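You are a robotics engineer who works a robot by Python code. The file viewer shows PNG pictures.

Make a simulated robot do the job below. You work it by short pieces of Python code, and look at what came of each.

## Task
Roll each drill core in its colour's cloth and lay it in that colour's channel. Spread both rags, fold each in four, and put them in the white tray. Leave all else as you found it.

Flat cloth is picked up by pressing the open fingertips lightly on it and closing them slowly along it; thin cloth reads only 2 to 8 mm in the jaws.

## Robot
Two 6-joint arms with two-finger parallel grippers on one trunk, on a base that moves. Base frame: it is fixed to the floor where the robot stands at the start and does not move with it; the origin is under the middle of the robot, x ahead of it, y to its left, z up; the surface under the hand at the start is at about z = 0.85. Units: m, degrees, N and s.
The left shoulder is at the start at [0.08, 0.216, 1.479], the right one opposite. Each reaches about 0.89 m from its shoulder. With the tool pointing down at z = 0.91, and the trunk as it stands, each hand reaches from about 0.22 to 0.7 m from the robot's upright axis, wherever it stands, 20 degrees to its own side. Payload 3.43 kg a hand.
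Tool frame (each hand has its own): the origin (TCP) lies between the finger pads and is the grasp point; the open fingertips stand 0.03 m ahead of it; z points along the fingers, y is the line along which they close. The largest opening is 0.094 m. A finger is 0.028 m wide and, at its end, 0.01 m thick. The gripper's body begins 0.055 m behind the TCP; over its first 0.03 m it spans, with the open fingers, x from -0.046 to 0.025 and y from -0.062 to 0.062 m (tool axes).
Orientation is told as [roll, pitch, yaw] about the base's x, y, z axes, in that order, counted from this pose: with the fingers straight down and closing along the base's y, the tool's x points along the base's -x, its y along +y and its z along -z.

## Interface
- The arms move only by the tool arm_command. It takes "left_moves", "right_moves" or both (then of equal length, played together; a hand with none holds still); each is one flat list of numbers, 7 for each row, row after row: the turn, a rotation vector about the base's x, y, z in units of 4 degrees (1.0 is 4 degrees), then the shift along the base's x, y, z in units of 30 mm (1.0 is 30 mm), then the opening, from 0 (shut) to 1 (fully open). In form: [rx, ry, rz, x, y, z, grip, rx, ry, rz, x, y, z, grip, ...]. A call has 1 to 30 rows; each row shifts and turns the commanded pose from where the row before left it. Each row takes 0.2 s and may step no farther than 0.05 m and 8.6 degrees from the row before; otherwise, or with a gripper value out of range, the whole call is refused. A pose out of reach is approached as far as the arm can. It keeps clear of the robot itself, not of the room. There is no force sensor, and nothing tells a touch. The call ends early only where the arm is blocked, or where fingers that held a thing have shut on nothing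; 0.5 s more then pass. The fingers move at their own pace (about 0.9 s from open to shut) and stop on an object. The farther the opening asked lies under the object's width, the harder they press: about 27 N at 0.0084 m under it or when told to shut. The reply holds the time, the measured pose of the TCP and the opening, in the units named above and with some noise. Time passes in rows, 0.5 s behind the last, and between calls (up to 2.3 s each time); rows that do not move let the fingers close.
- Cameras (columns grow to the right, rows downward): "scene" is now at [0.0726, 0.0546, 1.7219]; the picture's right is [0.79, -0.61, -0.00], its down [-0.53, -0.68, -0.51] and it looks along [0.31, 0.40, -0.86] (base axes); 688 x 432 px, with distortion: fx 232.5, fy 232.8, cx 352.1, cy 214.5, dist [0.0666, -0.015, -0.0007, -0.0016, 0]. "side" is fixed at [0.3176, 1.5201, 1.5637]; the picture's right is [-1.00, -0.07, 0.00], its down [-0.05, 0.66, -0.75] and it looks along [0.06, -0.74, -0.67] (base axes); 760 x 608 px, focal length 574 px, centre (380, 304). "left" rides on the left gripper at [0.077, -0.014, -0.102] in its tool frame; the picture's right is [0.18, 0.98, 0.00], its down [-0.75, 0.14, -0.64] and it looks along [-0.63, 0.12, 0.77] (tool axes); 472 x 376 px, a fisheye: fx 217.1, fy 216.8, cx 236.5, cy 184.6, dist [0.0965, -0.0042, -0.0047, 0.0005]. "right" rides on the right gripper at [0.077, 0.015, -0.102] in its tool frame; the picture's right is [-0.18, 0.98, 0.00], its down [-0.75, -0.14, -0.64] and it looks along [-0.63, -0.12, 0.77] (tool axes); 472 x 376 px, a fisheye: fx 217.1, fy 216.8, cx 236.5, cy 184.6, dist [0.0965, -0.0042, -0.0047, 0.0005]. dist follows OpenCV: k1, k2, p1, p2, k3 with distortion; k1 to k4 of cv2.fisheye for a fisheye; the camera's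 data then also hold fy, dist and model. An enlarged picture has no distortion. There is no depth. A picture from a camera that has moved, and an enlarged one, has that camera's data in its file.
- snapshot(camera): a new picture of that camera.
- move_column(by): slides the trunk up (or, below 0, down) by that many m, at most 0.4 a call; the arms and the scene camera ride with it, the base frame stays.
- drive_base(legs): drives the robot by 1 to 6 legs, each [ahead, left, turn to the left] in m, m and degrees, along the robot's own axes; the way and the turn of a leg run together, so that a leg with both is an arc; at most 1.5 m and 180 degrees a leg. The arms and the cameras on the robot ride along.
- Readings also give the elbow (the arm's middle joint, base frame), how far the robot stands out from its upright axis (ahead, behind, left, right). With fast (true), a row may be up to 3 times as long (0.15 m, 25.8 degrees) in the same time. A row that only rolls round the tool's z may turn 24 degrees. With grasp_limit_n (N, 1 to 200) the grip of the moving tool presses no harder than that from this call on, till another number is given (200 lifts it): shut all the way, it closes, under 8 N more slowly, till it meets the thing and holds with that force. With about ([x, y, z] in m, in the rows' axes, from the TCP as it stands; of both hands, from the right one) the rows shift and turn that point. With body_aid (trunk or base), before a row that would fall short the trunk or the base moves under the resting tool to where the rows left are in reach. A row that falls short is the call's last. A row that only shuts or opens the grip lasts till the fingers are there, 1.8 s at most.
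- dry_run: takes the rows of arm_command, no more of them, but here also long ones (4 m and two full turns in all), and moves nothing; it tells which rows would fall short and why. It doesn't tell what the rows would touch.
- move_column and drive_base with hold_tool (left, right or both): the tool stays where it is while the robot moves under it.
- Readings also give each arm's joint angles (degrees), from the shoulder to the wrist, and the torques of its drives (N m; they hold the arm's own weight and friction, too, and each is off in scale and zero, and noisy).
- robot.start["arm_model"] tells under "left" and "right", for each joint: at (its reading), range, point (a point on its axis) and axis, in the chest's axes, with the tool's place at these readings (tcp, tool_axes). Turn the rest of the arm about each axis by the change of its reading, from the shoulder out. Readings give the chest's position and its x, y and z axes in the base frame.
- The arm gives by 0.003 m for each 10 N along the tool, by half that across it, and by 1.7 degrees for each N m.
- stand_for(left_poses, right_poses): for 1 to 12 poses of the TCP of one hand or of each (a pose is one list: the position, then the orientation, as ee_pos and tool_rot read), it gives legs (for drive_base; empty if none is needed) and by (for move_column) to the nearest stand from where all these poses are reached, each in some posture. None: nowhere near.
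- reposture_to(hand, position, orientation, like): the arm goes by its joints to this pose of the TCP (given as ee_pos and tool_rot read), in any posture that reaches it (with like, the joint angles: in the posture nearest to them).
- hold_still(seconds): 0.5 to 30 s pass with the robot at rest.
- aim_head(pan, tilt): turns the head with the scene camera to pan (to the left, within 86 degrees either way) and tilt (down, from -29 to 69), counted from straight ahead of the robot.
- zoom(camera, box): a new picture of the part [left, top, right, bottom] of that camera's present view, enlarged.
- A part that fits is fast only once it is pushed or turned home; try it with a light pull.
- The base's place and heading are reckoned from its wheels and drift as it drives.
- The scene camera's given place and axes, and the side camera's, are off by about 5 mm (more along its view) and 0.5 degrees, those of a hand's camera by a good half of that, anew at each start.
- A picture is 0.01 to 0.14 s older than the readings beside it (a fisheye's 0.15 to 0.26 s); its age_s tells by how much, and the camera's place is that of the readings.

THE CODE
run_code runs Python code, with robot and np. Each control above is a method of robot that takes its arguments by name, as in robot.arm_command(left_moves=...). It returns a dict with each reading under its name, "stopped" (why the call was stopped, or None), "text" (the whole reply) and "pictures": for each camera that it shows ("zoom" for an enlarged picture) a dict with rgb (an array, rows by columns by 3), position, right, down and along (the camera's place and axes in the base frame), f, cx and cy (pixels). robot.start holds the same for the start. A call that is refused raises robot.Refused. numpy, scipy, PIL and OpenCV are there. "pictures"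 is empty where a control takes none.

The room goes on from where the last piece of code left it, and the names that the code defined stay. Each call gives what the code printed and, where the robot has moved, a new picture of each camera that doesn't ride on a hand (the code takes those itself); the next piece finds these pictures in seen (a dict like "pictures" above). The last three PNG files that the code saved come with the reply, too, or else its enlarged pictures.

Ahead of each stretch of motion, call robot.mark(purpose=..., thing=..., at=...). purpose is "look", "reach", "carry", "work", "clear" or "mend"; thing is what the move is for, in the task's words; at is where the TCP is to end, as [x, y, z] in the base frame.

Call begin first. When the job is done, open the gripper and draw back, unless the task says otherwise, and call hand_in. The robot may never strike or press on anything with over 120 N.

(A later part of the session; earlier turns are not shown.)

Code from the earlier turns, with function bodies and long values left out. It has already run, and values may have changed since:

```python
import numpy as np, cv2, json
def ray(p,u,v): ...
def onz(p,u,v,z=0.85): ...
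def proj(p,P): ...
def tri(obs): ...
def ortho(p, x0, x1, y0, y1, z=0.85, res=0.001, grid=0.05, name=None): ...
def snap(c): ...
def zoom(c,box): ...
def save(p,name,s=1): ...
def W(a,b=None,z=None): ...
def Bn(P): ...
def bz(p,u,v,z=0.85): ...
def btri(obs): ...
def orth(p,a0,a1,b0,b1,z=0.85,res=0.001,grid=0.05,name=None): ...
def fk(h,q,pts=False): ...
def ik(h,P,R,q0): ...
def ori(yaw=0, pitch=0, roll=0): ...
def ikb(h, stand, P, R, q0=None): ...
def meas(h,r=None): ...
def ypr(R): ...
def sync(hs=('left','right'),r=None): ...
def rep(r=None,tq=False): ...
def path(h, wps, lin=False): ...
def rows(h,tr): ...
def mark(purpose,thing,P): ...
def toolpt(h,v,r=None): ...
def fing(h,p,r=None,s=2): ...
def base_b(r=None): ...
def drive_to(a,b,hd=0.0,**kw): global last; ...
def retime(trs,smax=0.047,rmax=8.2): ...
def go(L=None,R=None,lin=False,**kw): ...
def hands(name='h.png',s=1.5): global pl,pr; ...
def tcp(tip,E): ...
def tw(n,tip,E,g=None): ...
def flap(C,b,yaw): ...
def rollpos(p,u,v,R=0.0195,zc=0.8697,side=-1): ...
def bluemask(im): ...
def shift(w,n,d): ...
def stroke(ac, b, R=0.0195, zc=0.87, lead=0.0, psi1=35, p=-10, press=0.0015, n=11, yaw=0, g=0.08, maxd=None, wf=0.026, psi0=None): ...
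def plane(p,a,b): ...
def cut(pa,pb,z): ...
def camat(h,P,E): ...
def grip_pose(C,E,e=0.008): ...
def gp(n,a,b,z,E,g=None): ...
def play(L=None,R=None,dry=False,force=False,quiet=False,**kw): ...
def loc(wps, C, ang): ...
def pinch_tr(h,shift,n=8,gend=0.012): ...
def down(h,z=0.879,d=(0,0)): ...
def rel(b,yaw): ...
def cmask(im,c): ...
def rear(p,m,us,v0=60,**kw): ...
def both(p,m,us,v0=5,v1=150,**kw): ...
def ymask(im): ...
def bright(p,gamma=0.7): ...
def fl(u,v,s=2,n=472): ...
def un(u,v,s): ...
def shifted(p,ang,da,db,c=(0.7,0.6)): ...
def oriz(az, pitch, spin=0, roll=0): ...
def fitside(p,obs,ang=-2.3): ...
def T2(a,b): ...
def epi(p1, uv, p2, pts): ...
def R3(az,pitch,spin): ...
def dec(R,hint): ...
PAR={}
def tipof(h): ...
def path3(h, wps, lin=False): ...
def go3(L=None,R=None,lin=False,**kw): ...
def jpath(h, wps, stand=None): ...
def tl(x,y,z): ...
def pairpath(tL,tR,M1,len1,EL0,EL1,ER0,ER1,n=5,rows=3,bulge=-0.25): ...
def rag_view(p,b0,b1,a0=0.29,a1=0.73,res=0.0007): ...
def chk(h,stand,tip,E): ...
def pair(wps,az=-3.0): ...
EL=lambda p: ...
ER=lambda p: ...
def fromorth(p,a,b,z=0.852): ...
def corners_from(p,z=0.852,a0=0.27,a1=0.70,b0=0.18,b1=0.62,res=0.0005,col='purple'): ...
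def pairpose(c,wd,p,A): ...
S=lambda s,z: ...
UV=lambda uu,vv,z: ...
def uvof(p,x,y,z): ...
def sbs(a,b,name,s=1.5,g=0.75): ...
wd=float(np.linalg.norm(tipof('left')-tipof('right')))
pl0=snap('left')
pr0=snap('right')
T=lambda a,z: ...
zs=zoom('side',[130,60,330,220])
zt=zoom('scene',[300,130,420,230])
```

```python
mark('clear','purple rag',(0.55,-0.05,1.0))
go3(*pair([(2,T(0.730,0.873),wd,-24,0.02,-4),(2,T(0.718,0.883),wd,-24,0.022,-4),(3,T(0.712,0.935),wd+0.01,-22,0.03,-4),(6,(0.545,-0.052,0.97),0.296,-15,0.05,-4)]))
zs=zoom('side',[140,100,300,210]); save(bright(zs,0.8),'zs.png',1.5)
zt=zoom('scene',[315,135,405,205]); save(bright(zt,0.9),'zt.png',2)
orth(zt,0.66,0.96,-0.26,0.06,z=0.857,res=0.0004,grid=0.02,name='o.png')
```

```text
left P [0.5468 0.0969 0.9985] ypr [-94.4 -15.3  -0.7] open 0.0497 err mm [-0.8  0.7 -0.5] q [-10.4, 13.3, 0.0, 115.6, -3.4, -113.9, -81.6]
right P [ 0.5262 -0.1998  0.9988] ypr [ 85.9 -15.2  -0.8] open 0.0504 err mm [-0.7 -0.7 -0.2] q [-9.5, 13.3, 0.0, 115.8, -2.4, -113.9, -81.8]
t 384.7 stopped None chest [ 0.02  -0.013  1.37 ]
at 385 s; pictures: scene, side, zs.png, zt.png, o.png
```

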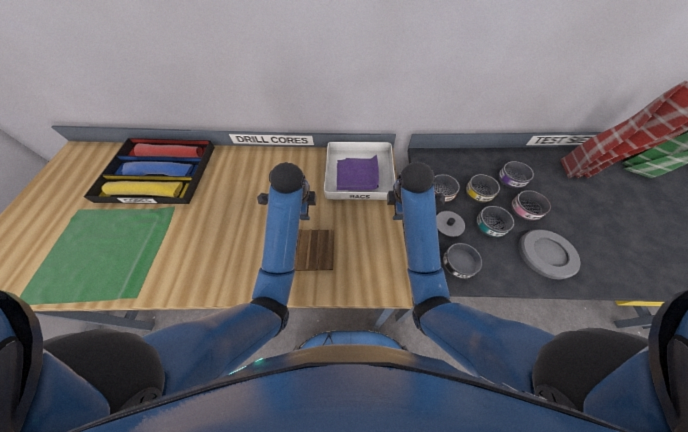

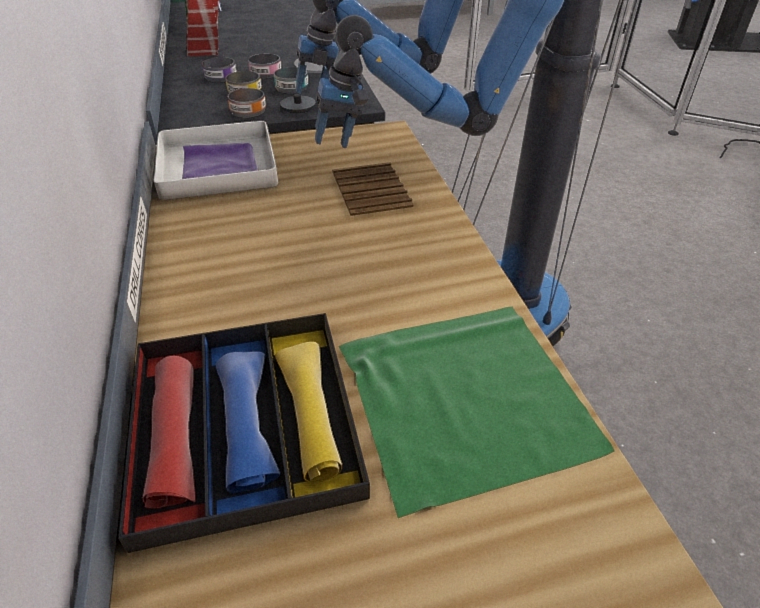

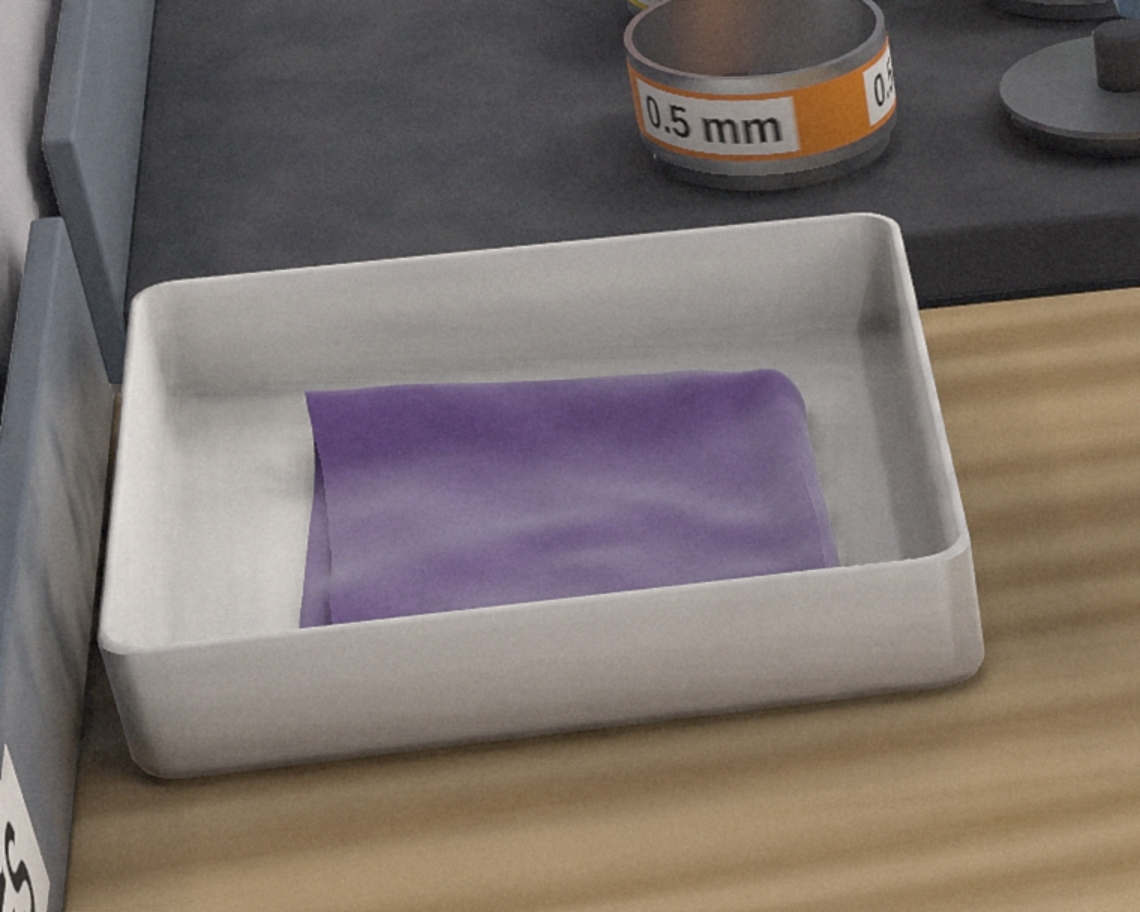

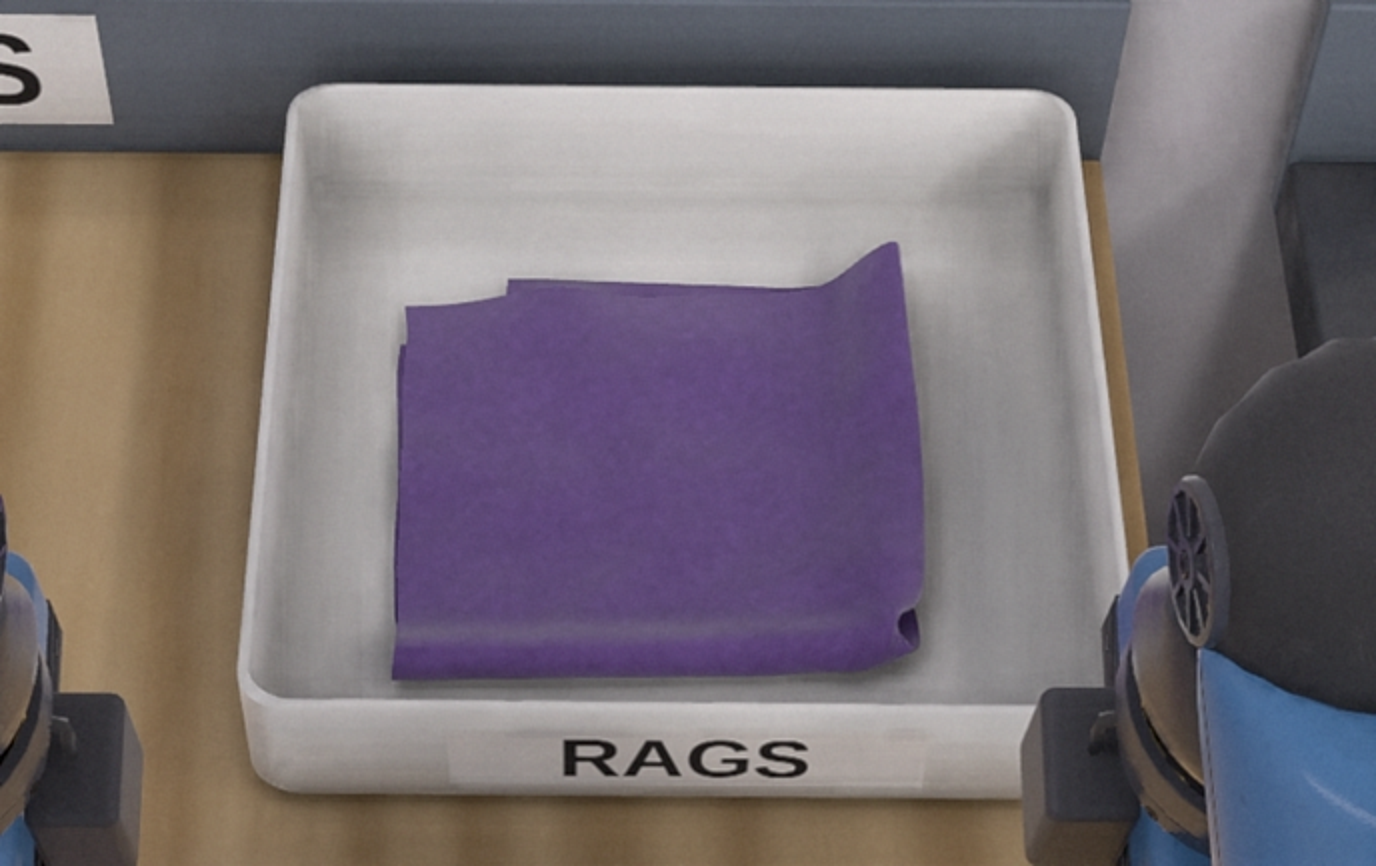

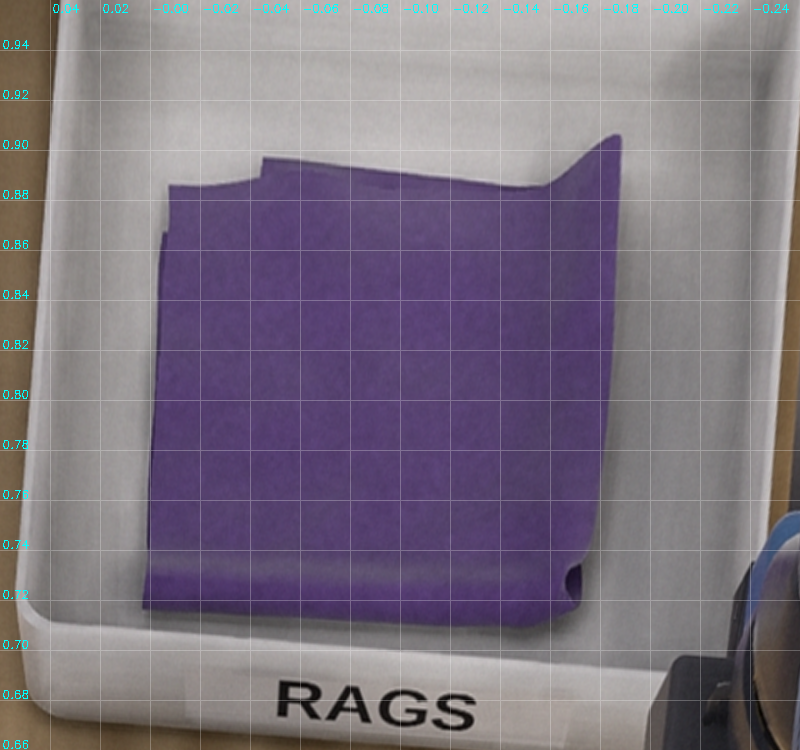

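```python
zg=zoom('scene',[10,190,200,320]); orth(zg,0.28,0.72,0.54,1.0,z=0.852,res=0.0006,grid=0.02,name='o.png')
def scan(st,L):
    print(st)
    for c_,w_,p,A in L:
        out=[]
        for h,t,E in pairpose(c_,w_,p,A):
            q,e=chk(h,st,t,E); out.append(str(q.astype(int))+('' if e<0.001 else '!%.3f'%e))
        print('  ',c_,p,A,out)
LL=[((0.51,0.775,0.85),0.296,0,-3),((0.51,0.775,0.895),0.296,-3,-3),((0.53,0.74,0.99),0.296,-22,-8),((0.57,0.56,1.04),0.296,-35,-28),((0.60,0.38,1.028),0.296,-38,-45),((0.53,0.45,0.93),0.296,-38,-45),((0.466,0.514,0.863),0.296,-40,-45),((0.455,0.525,0.92),0.296,-30,-42),
    ((0.515,0.465,0.85),0.127,0,45),((0.515,0.465,0.89),0.127,0,45),((0.54,0.47,0.99),0.127,-20,38),((0.62,0.52,1.10),0.127,-42,-3)]
for st in [(-0.05,0.58,1.37,-3.5),(-0.07,0.58,1.37,-3.5),(-0.05,0.58,1.42,-3.5),(-0.06,0.54,1.37,-3.5)]: scan(st,LL)
```

```text
(-0.05, 0.58, 1.37, -3.5)
   (0.51, 0.775, 0.85) 0 -3 ['[  19   23    0   80    0 -103 -109]', '[-32  34   0  61   0 -95 -58]']
   (0.51, 0.775, 0.895) -3 -3 ['[  20   22    0   89    1 -108 -109]', '[ -33   33    0   72   -2 -102  -58]']
   (0.53, 0.74, 0.99) -22 -8 ['[  18   20    0  107    9 -107 -108]', '[ -35   26    0   98  -14 -106  -57]']
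   (0.57, 0.56, 1.04) -35 -28 ['[  -1   28    0   99   13  -95 -109]', '[ -23   16    0  119  -27 -108  -57]']
   (0.6, 0.38, 1.028) -38 -45 ['[ -16   45    0   64   16  -75 -114]', '[  -6   13    0  119  -28 -103  -56]']
   (0.53, 0.45, 0.93) -38 -45 ['[ -12   26    0   80   19  -73 -120]', '[-20  -3   0 120 -33 -95 -38]']
   (0.466, 0.514, 0.863) -40 -45 ['[  -5   11    0   89   24  -68 -129]', '[-37 -11   0 114 -39 -93 -17]']
   (0.455, 0.525, 0.92) -30 -42 ['[  -7   14    0  100   15  -88 -119]', '[ -31   -8    0  126  -29 -105  -31]']
   (0.515, 0.465, 0.85) 0 45 ['[ -30   26    0   75    0 -101  -12]', '[ -10   33    0   64    0  -97 -129]']
   (0.515, 0.465, 0.89) 0 45 ['[ -30   27    0   81    0 -108  -12]', '[ -10   33    0   70    0 -103 -129]']
   (0.54, 0.47, 0.99) -20 38 ['[ -35   31    0   90  -22 -115  -23]', '[  -5   30    0   93   12 -106 -122]']
   (0.62, 0.52, 1.1) -42 -3 ['[-22  31   0 104 -15 -95 -74]', '[-17  29   0 107 -11 -95 -79]']
(-0.07, 0.58, 1.37, -3.5)
   (0.51, 0.775, 0.85) 0 -3 ['[  18   26    0   75    0 -101 -108]', '[-31  38   0  54   0 -92 -59]']
   (0.51, 0.775, 0.895) -3 -3 ['[  19   25    0   84    1 -107 -108]', '[ -32   36    0   66   -2 -100  -59]']
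   (0.53, 0.74, 0.99) -22 -8 ['[  17   23    0  103    8 -105 -108]', '[ -34   28    0   94  -14 -104  -58]']
   (0.57, 0.56, 1.04) -35 -28 ['[  -1   31    0   94   13  -93 -109]', '[ -23   19    0  115  -26 -107  -57]']
   (0.6, 0.38, 1.028) -38 -45 ['[ -16   49    0   57   16  -71 -116]', '[  -6   16    0  116  -28 -102  -55]']
   (0.53, 0.45, 0.93) -38 -45 ['[ -11   29    0   75   19  -71 -121]', '[-19   0   0 116 -32 -94 -39]']
   (0.466, 0.514, 0.863) -40 -45 ['[  -5   14    0   85   25  -67 -130]', '[-35  -8   0 112 -39 -92 -19]']
   (0.455, 0.525, 0.92) -30 -42 ['[  -6   17    0   95   15  -87 -120]', '[ -30   -5    0  123  -29 -104  -32]']
   (0.515, 0.465, 0.85) 0 45 ['[-29  29   0  70   0 -99 -13]', '[ -10   37    0   56    0  -93 -129]']
   (0.515, 0.465, 0.89) 0 45 ['[ -29   30    0   76    0 -106  -13]', '[ -10   37    0   64    0 -101 -129]']
   (0.54, 0.47, 0.99) -20 38 ['[ -34   33    0   86  -21 -113  -24]', '[  -5   32    0   87   12 -103 -122]']
   (0.62, 0.52, 1.1) -42 -3 ['[-21  33   0 100 -14 -93 -75]', '[-16  31   0 103 -10 -93 -79]']
(-0.05, 0.58, 1.42, -3.5)
   (0.51, 0.775, 0.85) 0 -3 ['[  19   23    0   71    0  -94 -109]', '[-32  36   0  50   0 -86 -58]']
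   (0.51, 0.775, 0.895) -3 -3 ['[  20   21    0   82    1 -100 -109]', '[-33  32   0  64  -2 -93 -58]']
   (0.53, 0.74, 0.99) -22 -8 ['[  18   17    0  103    8  -99 -110]', '[-35  23   0  94 -14 -99 -55]']
   (0.57, 0.56, 1.04) -35 -28 ['[  -1   25    0   95   13  -87 -110]', '[ -23   12    0  115  -26 -100  -53]']
   (0.6, 0.38, 1.028) -38 -45 ['[ -16   44    0   58   16  -68 -117]', '[ -6   9   0 115 -27 -95 -52]']
   (0.53, 0.45, 0.93) -38 -45 ['[ -12   25    0   73   20  -65 -123]', '[-20  -5   0 112 -33 -87 -33]']
   (0.466, 0.514, 0.863) -40 -45 ['[  -5   11    0   80   26  -60 -133]', '[-37 -11   0 105 -39 -86 -12]']
   (0.455, 0.525, 0.92) -30 -42 ['[  -7   13    0   93   16  -80 -121]', '[-31 -10   0 119 -28 -97 -26]']
   (0.515, 0.465, 0.85) 0 45 ['[-30  26   0  66   0 -92 -12]', '[ -10   34    0   53    0  -87 -129]']
   (0.515, 0.465, 0.89) 0 45 ['[-30  26   0  73   0 -99 -12]', '[ -10   33    0   62    0  -95 -129]']
   (0.54, 0.47, 0.99) -20 38 ['[ -36   28    0   86  -20 -108  -20]', '[  -5   27    0   88   12  -98 -123]']
   (0.62, 0.52, 1.1) -42 -3 ['[-22  26   0 101 -15 -88 -73]', '[-17  24   0 104 -11 -88 -77]']
(-0.06, 0.54, 1.37, -3.5)
   (0.51, 0.775, 0.85) 0 -3 ['[  23   27    0   74    0 -101 -113]', '[-35  41   0  49   0 -90 -55]']
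   (0.51, 0.775, 0.895) -3 -3 ['[  24   26    0   83    1 -106 -113]', '[-36  38   0  62  -2 -98 -55]']
   (0.53, 0.74, 0.99) -22 -8 ['[  23   23    0  103   10 -106 -112]', '[ -38   30    0   91  -15 -104  -53]']
   (0.57, 0.56, 1.04) -35 -28 ['[   4   29    0   97   16  -95 -113]', '[ -28   20    0  114  -29 -108  -53]']
   (0.6, 0.38, 1.028) -38 -45 ['[ -13   45    0   65   18  -76 -118]', '[ -12   15    0  117  -31 -105  -52]']
   (0.53, 0.45, 0.93) -38 -45 ['[  -7   26    0   80   21  -75 -124]', '[-26   0   0 116 -35 -98 -34]']
   (0.466, 0.514, 0.863) -40 -45 ['[   0   12    0   88   27  -70 -134]', '[-42  -6   0 109 -40 -96 -14]']
   (0.455, 0.525, 0.92) -30 -42 ['[  -1   15    0   99   18  -89 -124]', '[ -37   -3    0  121  -30 -107  -27]']
   (0.515, 0.465, 0.85) 0 45 ['[ -25   24    0   78    0 -102  -16]', '[ -14   36    0   58    0  -94 -125]']
   (0.515, 0.465, 0.89) 0 45 ['[ -25   25    0   84    0 -109  -16]', '[ -14   36    0   65    0 -101 -125]']
   (0.54, 0.47, 0.99) -20 38 ['[ -31   28    0   94  -21 -115  -28]', '[  -9   31    0   89   11 -103 -118]']
   (0.62, 0.52, 1.1) -42 -3 ['[-17  30   0 106 -11 -95 -78]', '[-21  32   0 102 -14 -94 -75]']
at 385 s; pictures: o.png
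```

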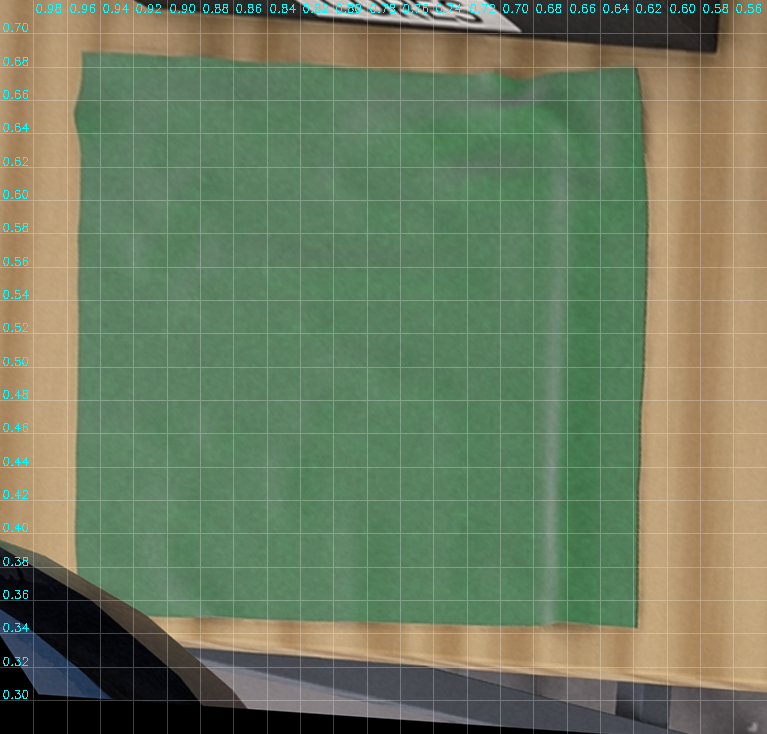

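```python
mark('reach','green rag',(0.515,0.784,0.88))
r=drive_to(-0.065,0.58,-3.5)
ps=snap('scene')
zg=zoom('scene',[190,170,370,290]); orth(zg,0.28,0.72,0.54,1.0,z=0.852,res=0.0006,grid=0.02,name='o.png')
hands('hands.png')
```

```text
left P [0.4647 0.6682 0.9986] ypr [-94.9 -15.2  -0.8] open 0.0497 err mm [0. 0. 0.] q [-10.4, 13.4, 0.0, 115.5, -3.4, -113.9, -81.6]
right P [0.4408 0.3723 0.9985] ypr [ 85.2 -15.   -1.3] open 0.0504 err mm [0. 0. 0.] q [-9.7, 13.4, 0.0, 115.7, -2.9, -114.1, -81.8]
t 388.9 stopped None chest [-0.063  0.563  1.37 ]
base [-0.0631  0.5633 -4.8   ]
at 389 s; pictures: scene, side, o.png, hands.png
```

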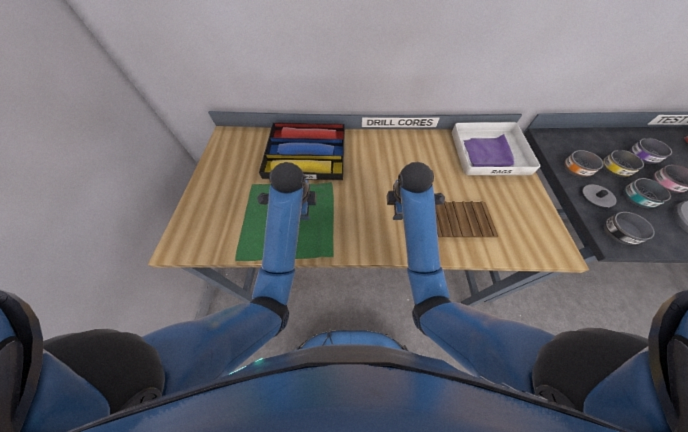

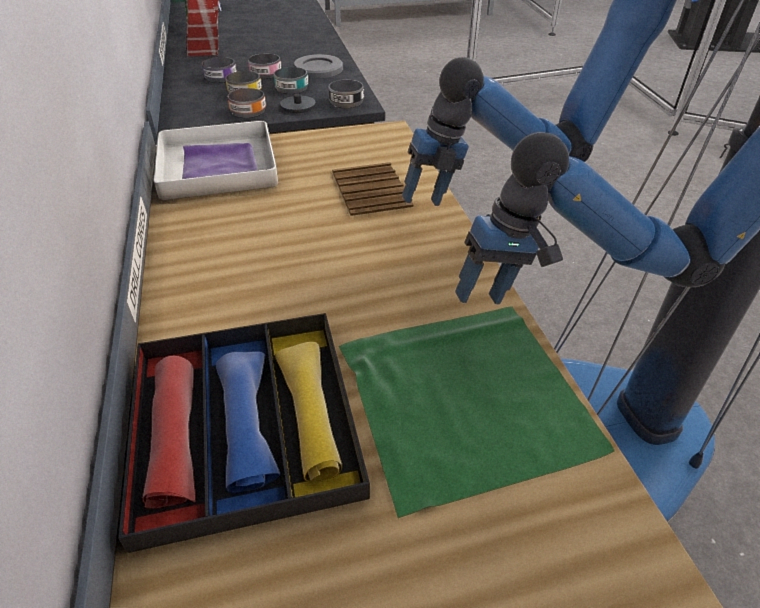

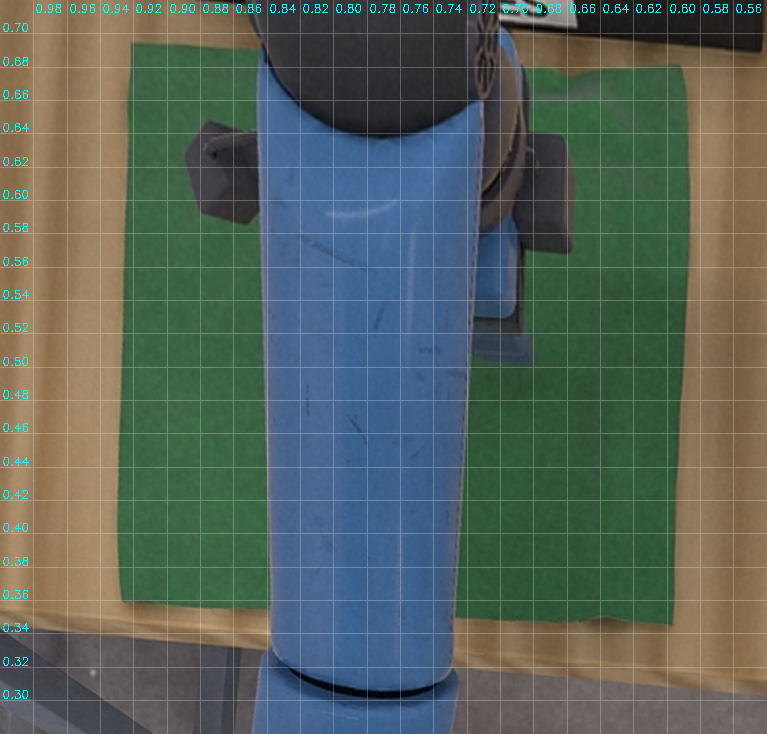

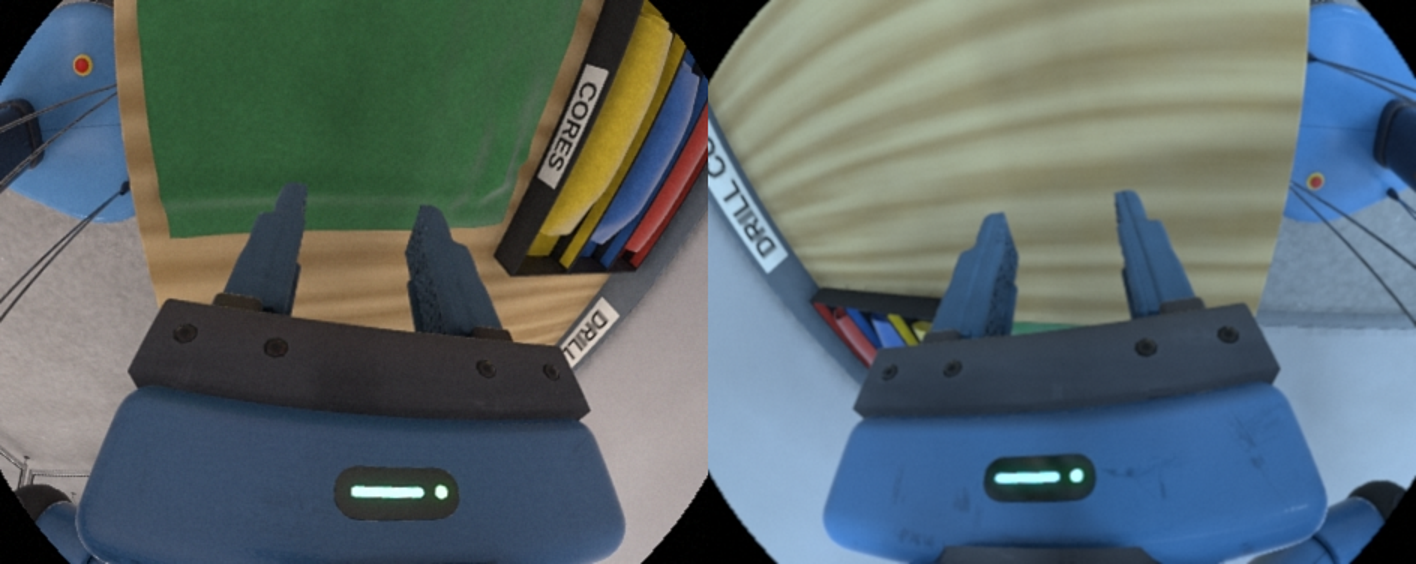

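```python
PAR['left']=np.array([-5.,-15,-90]); PAR['right']=np.array([-5.,-15,90])
mark('reach','green rag',(0.52,0.756,0.88))
go3([(7,(0.522,0.885,0.905),(-2.4,-4,-90),0.05),(3,(0.5268,0.9045,0.862),(-2.4,0,-90),None),(2,(0.5268,0.9045,0.8493),None,None)],
    [(7,(0.508,0.588,0.905),(-2.4,-4,90),0.05),(3,(0.514,0.608,0.862),(-2.4,0,90),None),(2,(0.514,0.608,0.8490),None,None)])
hands('hands.png')
```

```text
left P [0.5261 0.9058 0.8826] ypr [-92.7  -0.3  -0.1] open 0.0497 err mm [-0.7  1.3  3.3] q [19.7, 25.9, 0.0, 75.6, 0.2, -101.3, -107.8]
right P [0.5139 0.609  0.8815] ypr [87.5 -0.1 -0.2] open 0.0504 err mm [-0.1  1.   2.5] q [-31.9, 40.2, 0.0, 50.9, -0.2, -91.2, -60.2]
t 391.7 stopped None chest [-0.065  0.564  1.37 ]
at 392 s; pictures: scene, side, hands.png
```

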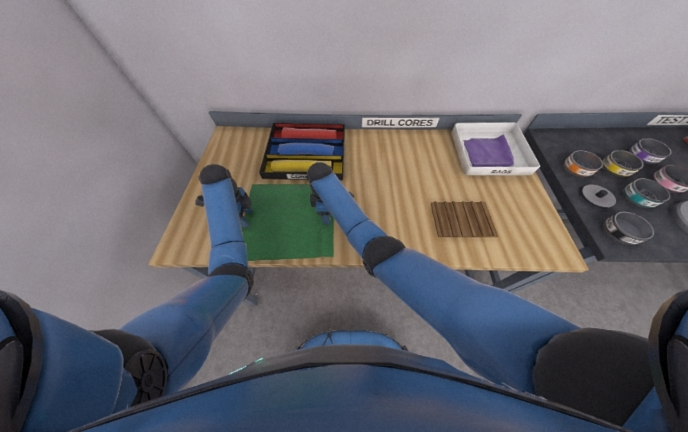

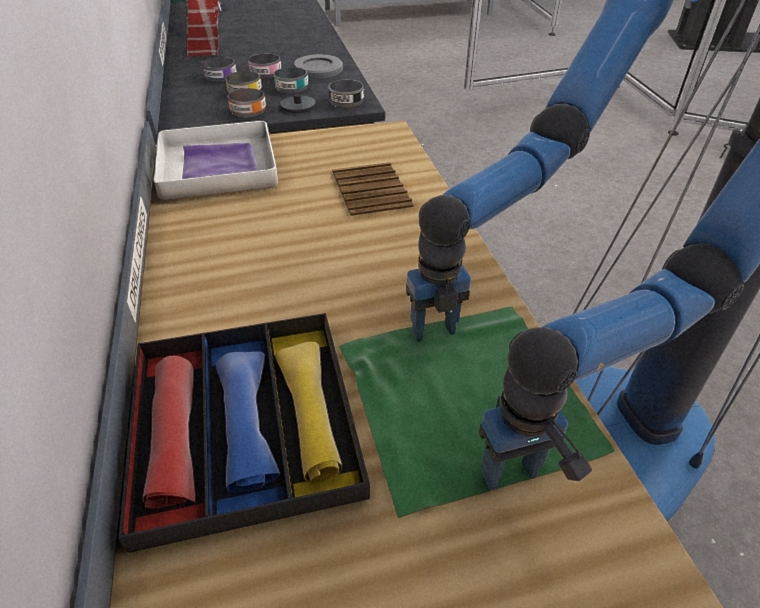

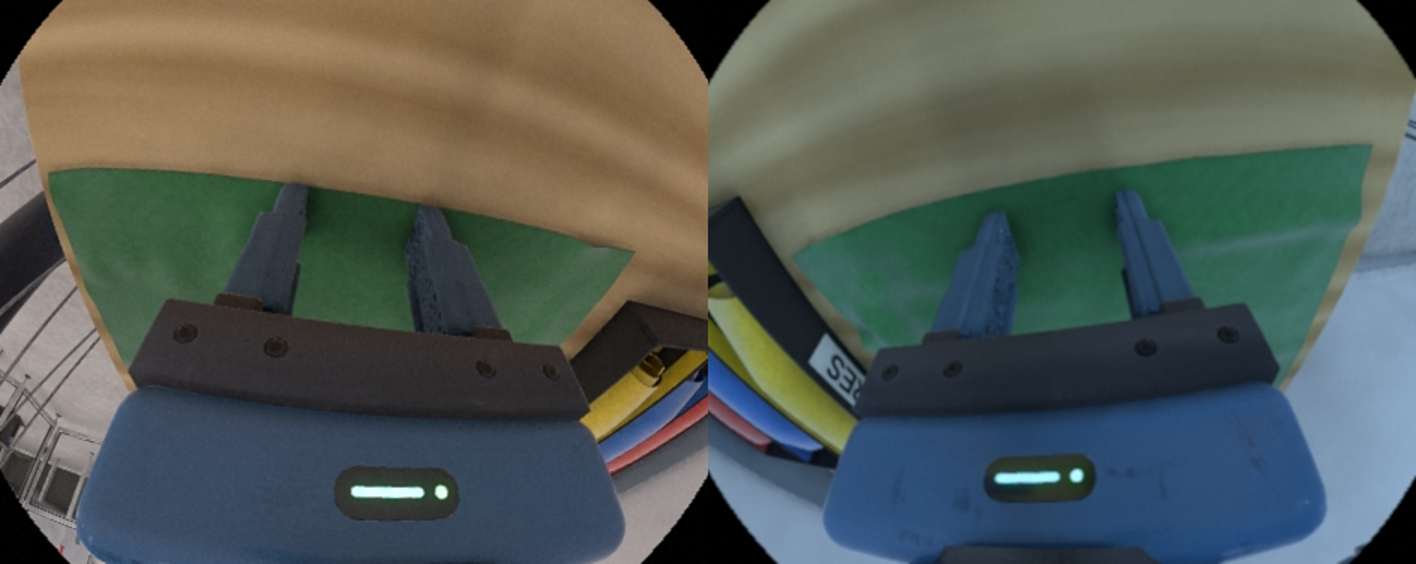

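```python
play(pinch_tr('left',np.array([0,0.0005,0]),n=5),pinch_tr('right',np.array([0,-0.001,0]),n=5))
zl=zoom('left',[170,70,310,190]); zr=zoom('right',[165,70,305,190]); sbs(zl,zr,'zlr.png')
zs=zoom('side',[330,280,630,530]); save(bright(zs,0.7),'zs.png',1.5)
hands('hands.png')
```

```text
left P [0.5265 0.9061 0.8825] ypr [-92.7  -0.4   0.2] open 0.0032 err mm [-0.3  1.1  3.2] q [19.6, 25.9, 0.0, 75.6, 0.0, -101.2, -107.7]
right P [0.514  0.6078 0.8816] ypr [87.5 -0.3  0.1] open 0.0028 err mm [0.  0.8 2.6] q [-31.8, 39.8, 0.0, 51.8, 0.0, -91.3, -60.3]
t 399.7 stopped None chest [-0.064  0.564  1.37 ]
at 400 s; pictures: scene, side, zlr.png, zs.png, hands.png
```

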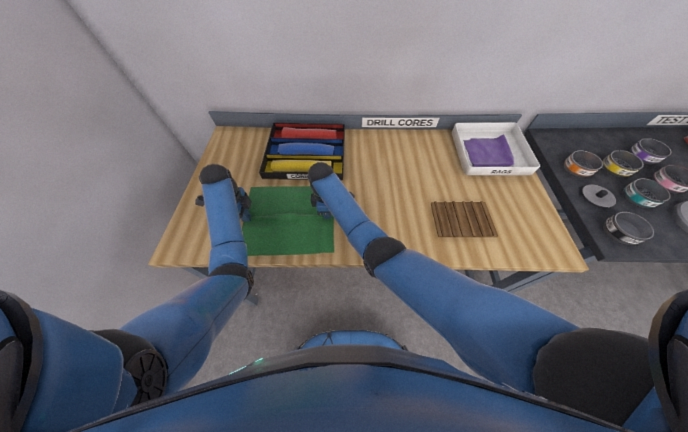

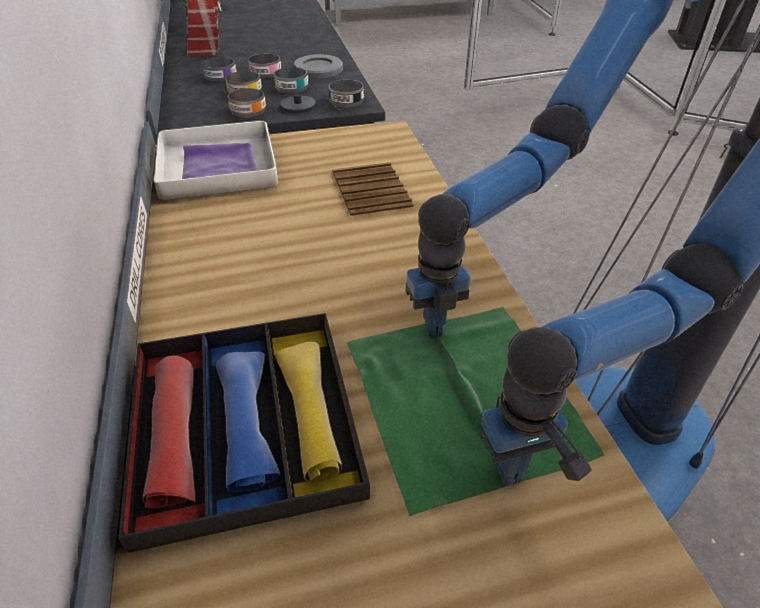

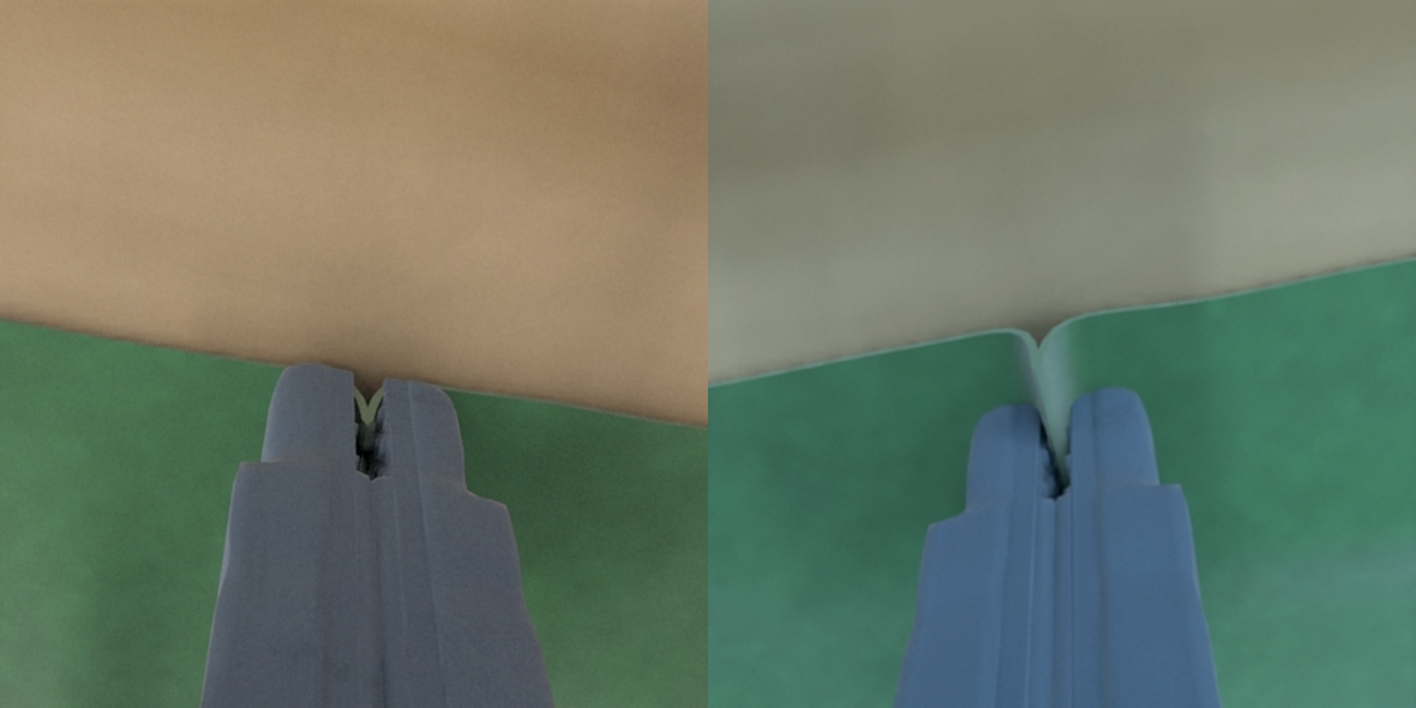

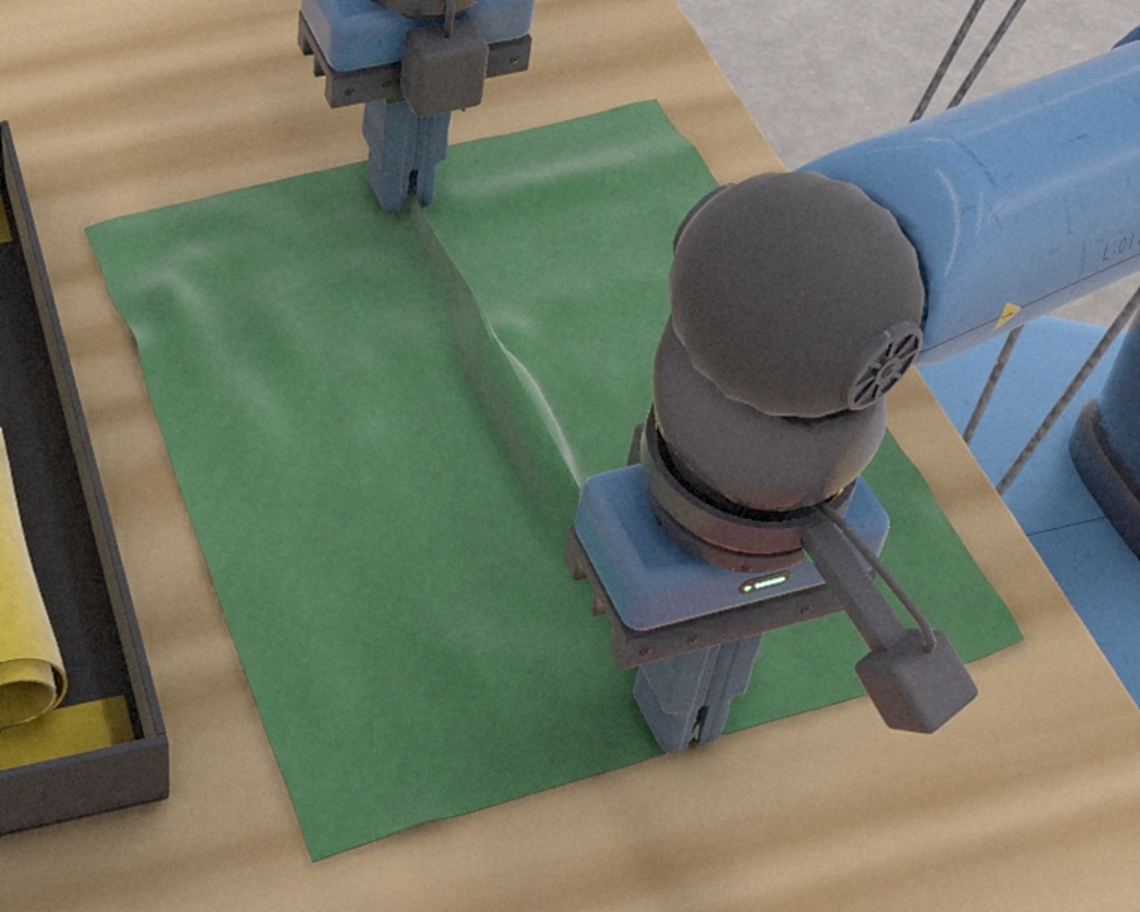

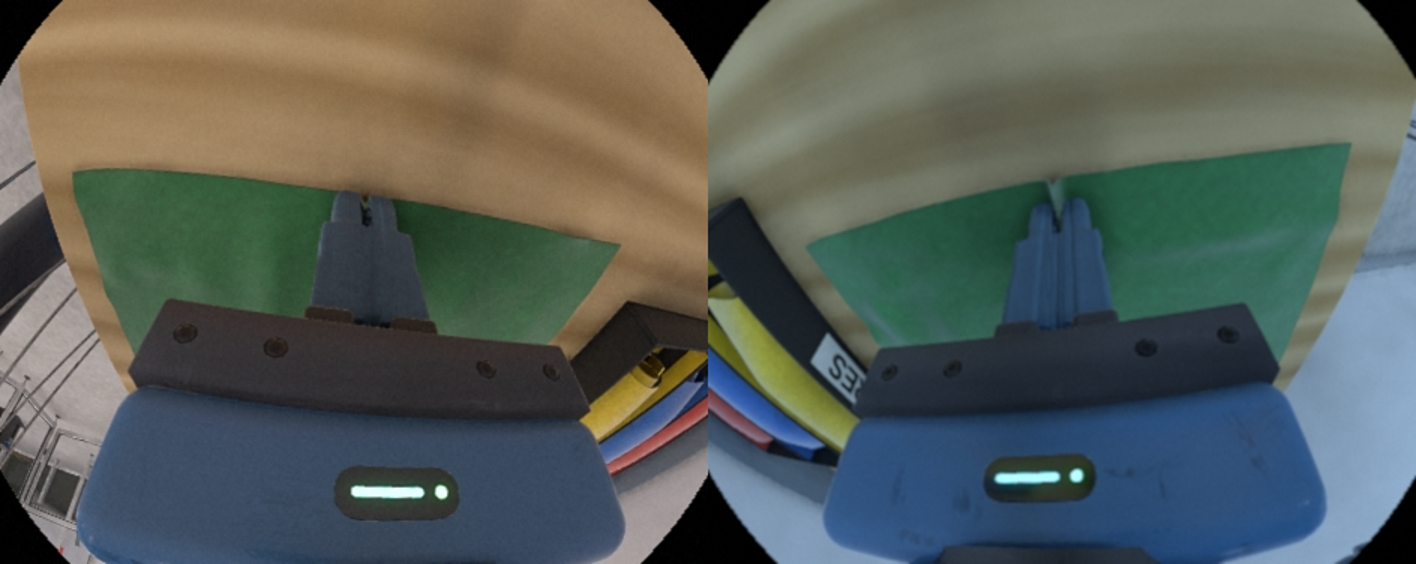

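```python
wd=float(np.linalg.norm(tipof('left')-tipof('right'))); cc=(tipof('left')+tipof('right'))/2; print(wd,cc)
u=np.array([np.cos(np.radians(-45)),np.sin(np.radians(-45))]); c0=np.array([0.593,0.367])
S=lambda s,z:(*(c0-s*u),z)
mark('work','green rag',S(0.19,0.89))
go3(*pair([(3,(cc[0],cc[1],0.895),wd,-4,None,-2.4),(4,(0.526,0.745,0.985),wd,-22,None,-4),(3,(0.54,0.675,1.04),wd,-33,None,-14),(6,(0.57,0.48,1.055),wd,-38,None,-35),(5,S(0,1.028),wd,-38,None,-45)]))
zs=zoom('side',[230,120,500,360]); save(bright(zs,0.7),'zs.png',1.5)
hands('hands.png')
```

```text
0.2982749235185552 [0.5204  0.756   0.84915]
left P [0.6847 0.4863 1.0515] ypr [-141.7  -25.9  -28.8] open 0.0028 err mm [-0.7  0.7 -0.1] q [-14.9, 45.4, 0.0, 64.3, 15.9, -74.9, -114.9]
right P [0.4749 0.2751 1.0517] ypr [ 38.1 -25.8 -29.2] open 0.0028 err mm [0.4 0.5 0.1] q [-7.8, 14.5, 0.0, 117.5, -28.4, -102.8, -55.4]
t 404.4 stopped None chest [-0.063  0.565  1.37 ]
at 406 s; pictures: scene, side, zs.png, hands.png
```

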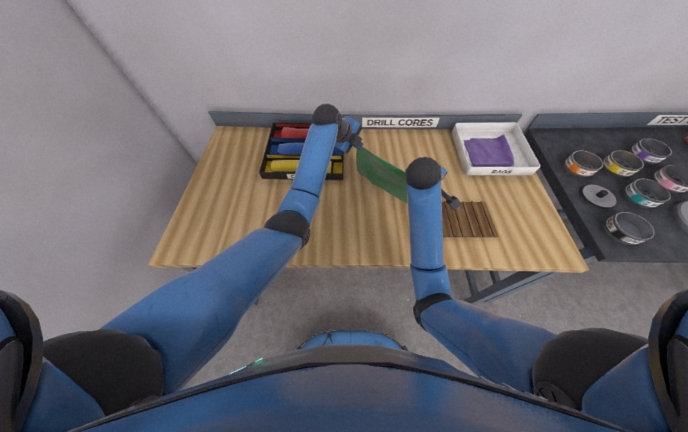

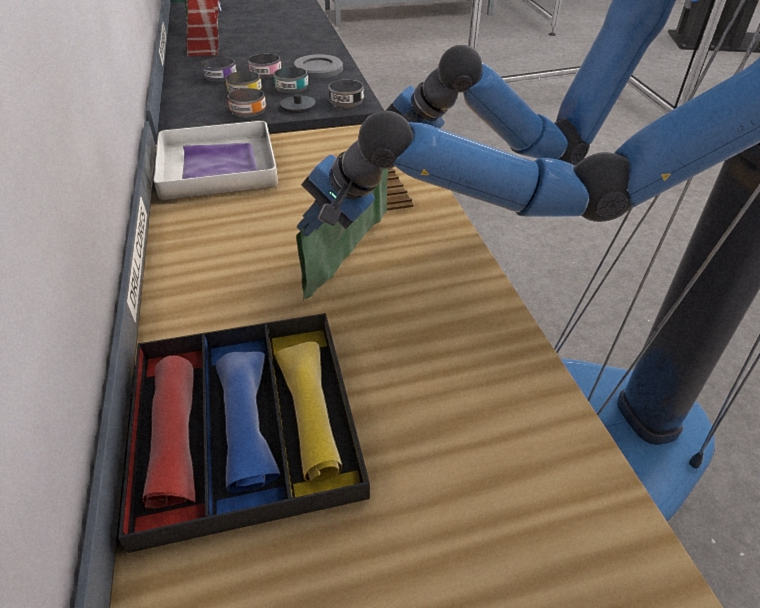

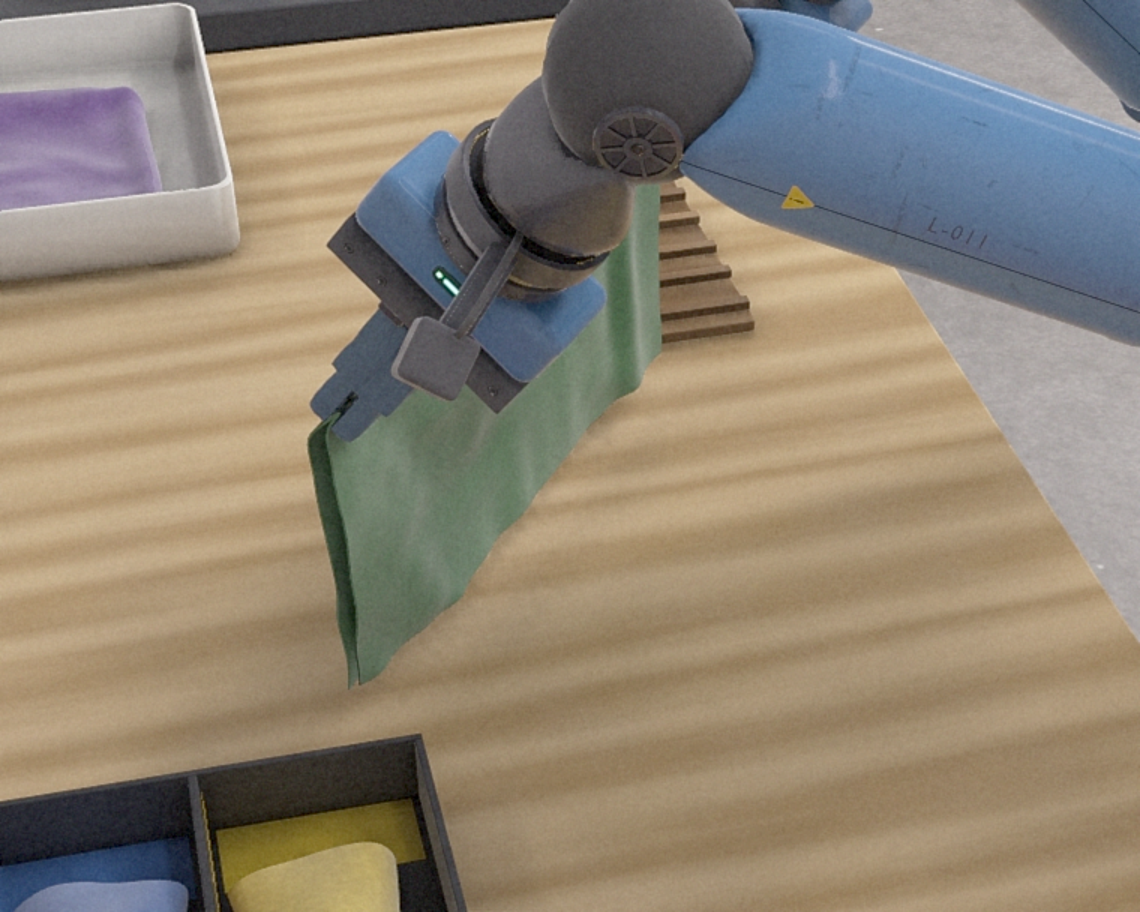

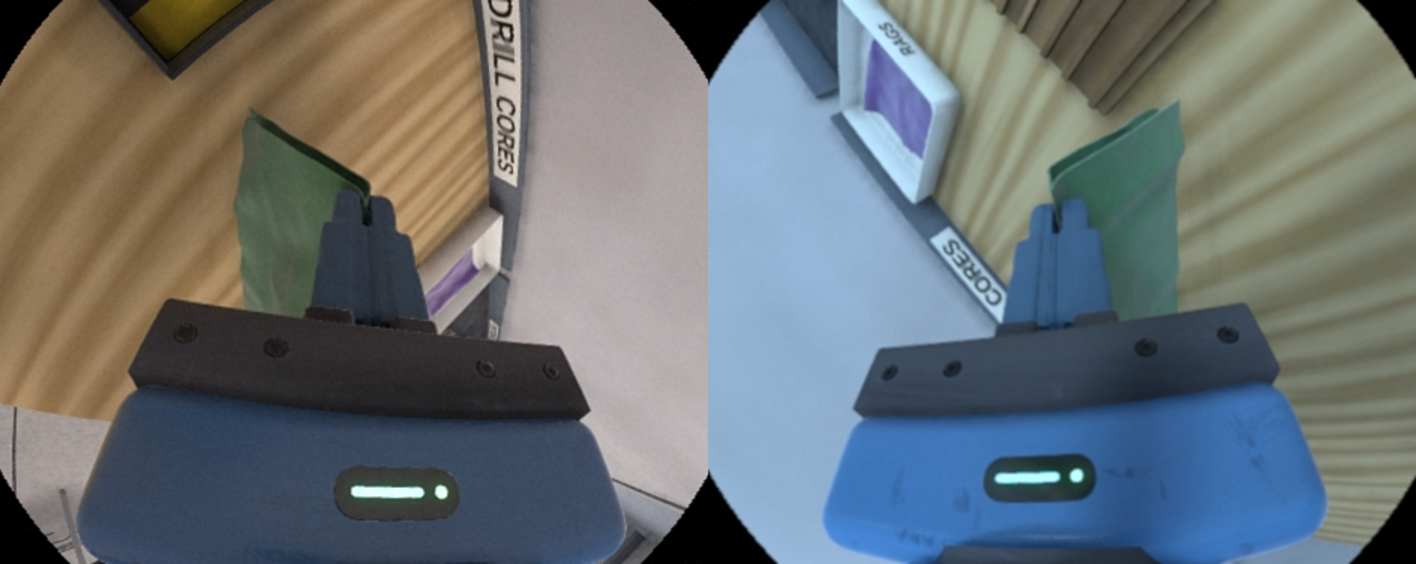

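```python
go3(*pair([(2,S(0.008,1.004),wd,-38,None,-45),(2,S(0.042,0.992),wd,-38,None,-45),(3,S(0.11,0.945),wd,-39,None,-45),(3,S(0.165,0.886),wd,-41,None,-45),(3,S(0.193,0.863),wd,-43,None,-45)]))
zs=zoom('side',[270,170,520,380]); save(bright(zs,0.7),'zs.png',1.5)
hands('hands.png')
```

```text
left P [0.5473 0.6244 0.8851] ypr [-143.8  -29.   -33.3] open 0.0028 err mm [-0.2  1.   0.2] q [-2.3, 9.9, 0.0, 89.7, 27.3, -65.8, -131.8]
right P [0.3359 0.4128 0.8853] ypr [ 36.4 -28.8 -33.3] open 0.0028 err mm [-0.7  0.3  0.4] q [-39.8, -10.0, 0.0, 111.9, -42.2, -92.2, -15.3]
t 409.0 stopped None chest [-0.064  0.564  1.37 ]
at 409 s; pictures: scene, side, zs.png, hands.png
```

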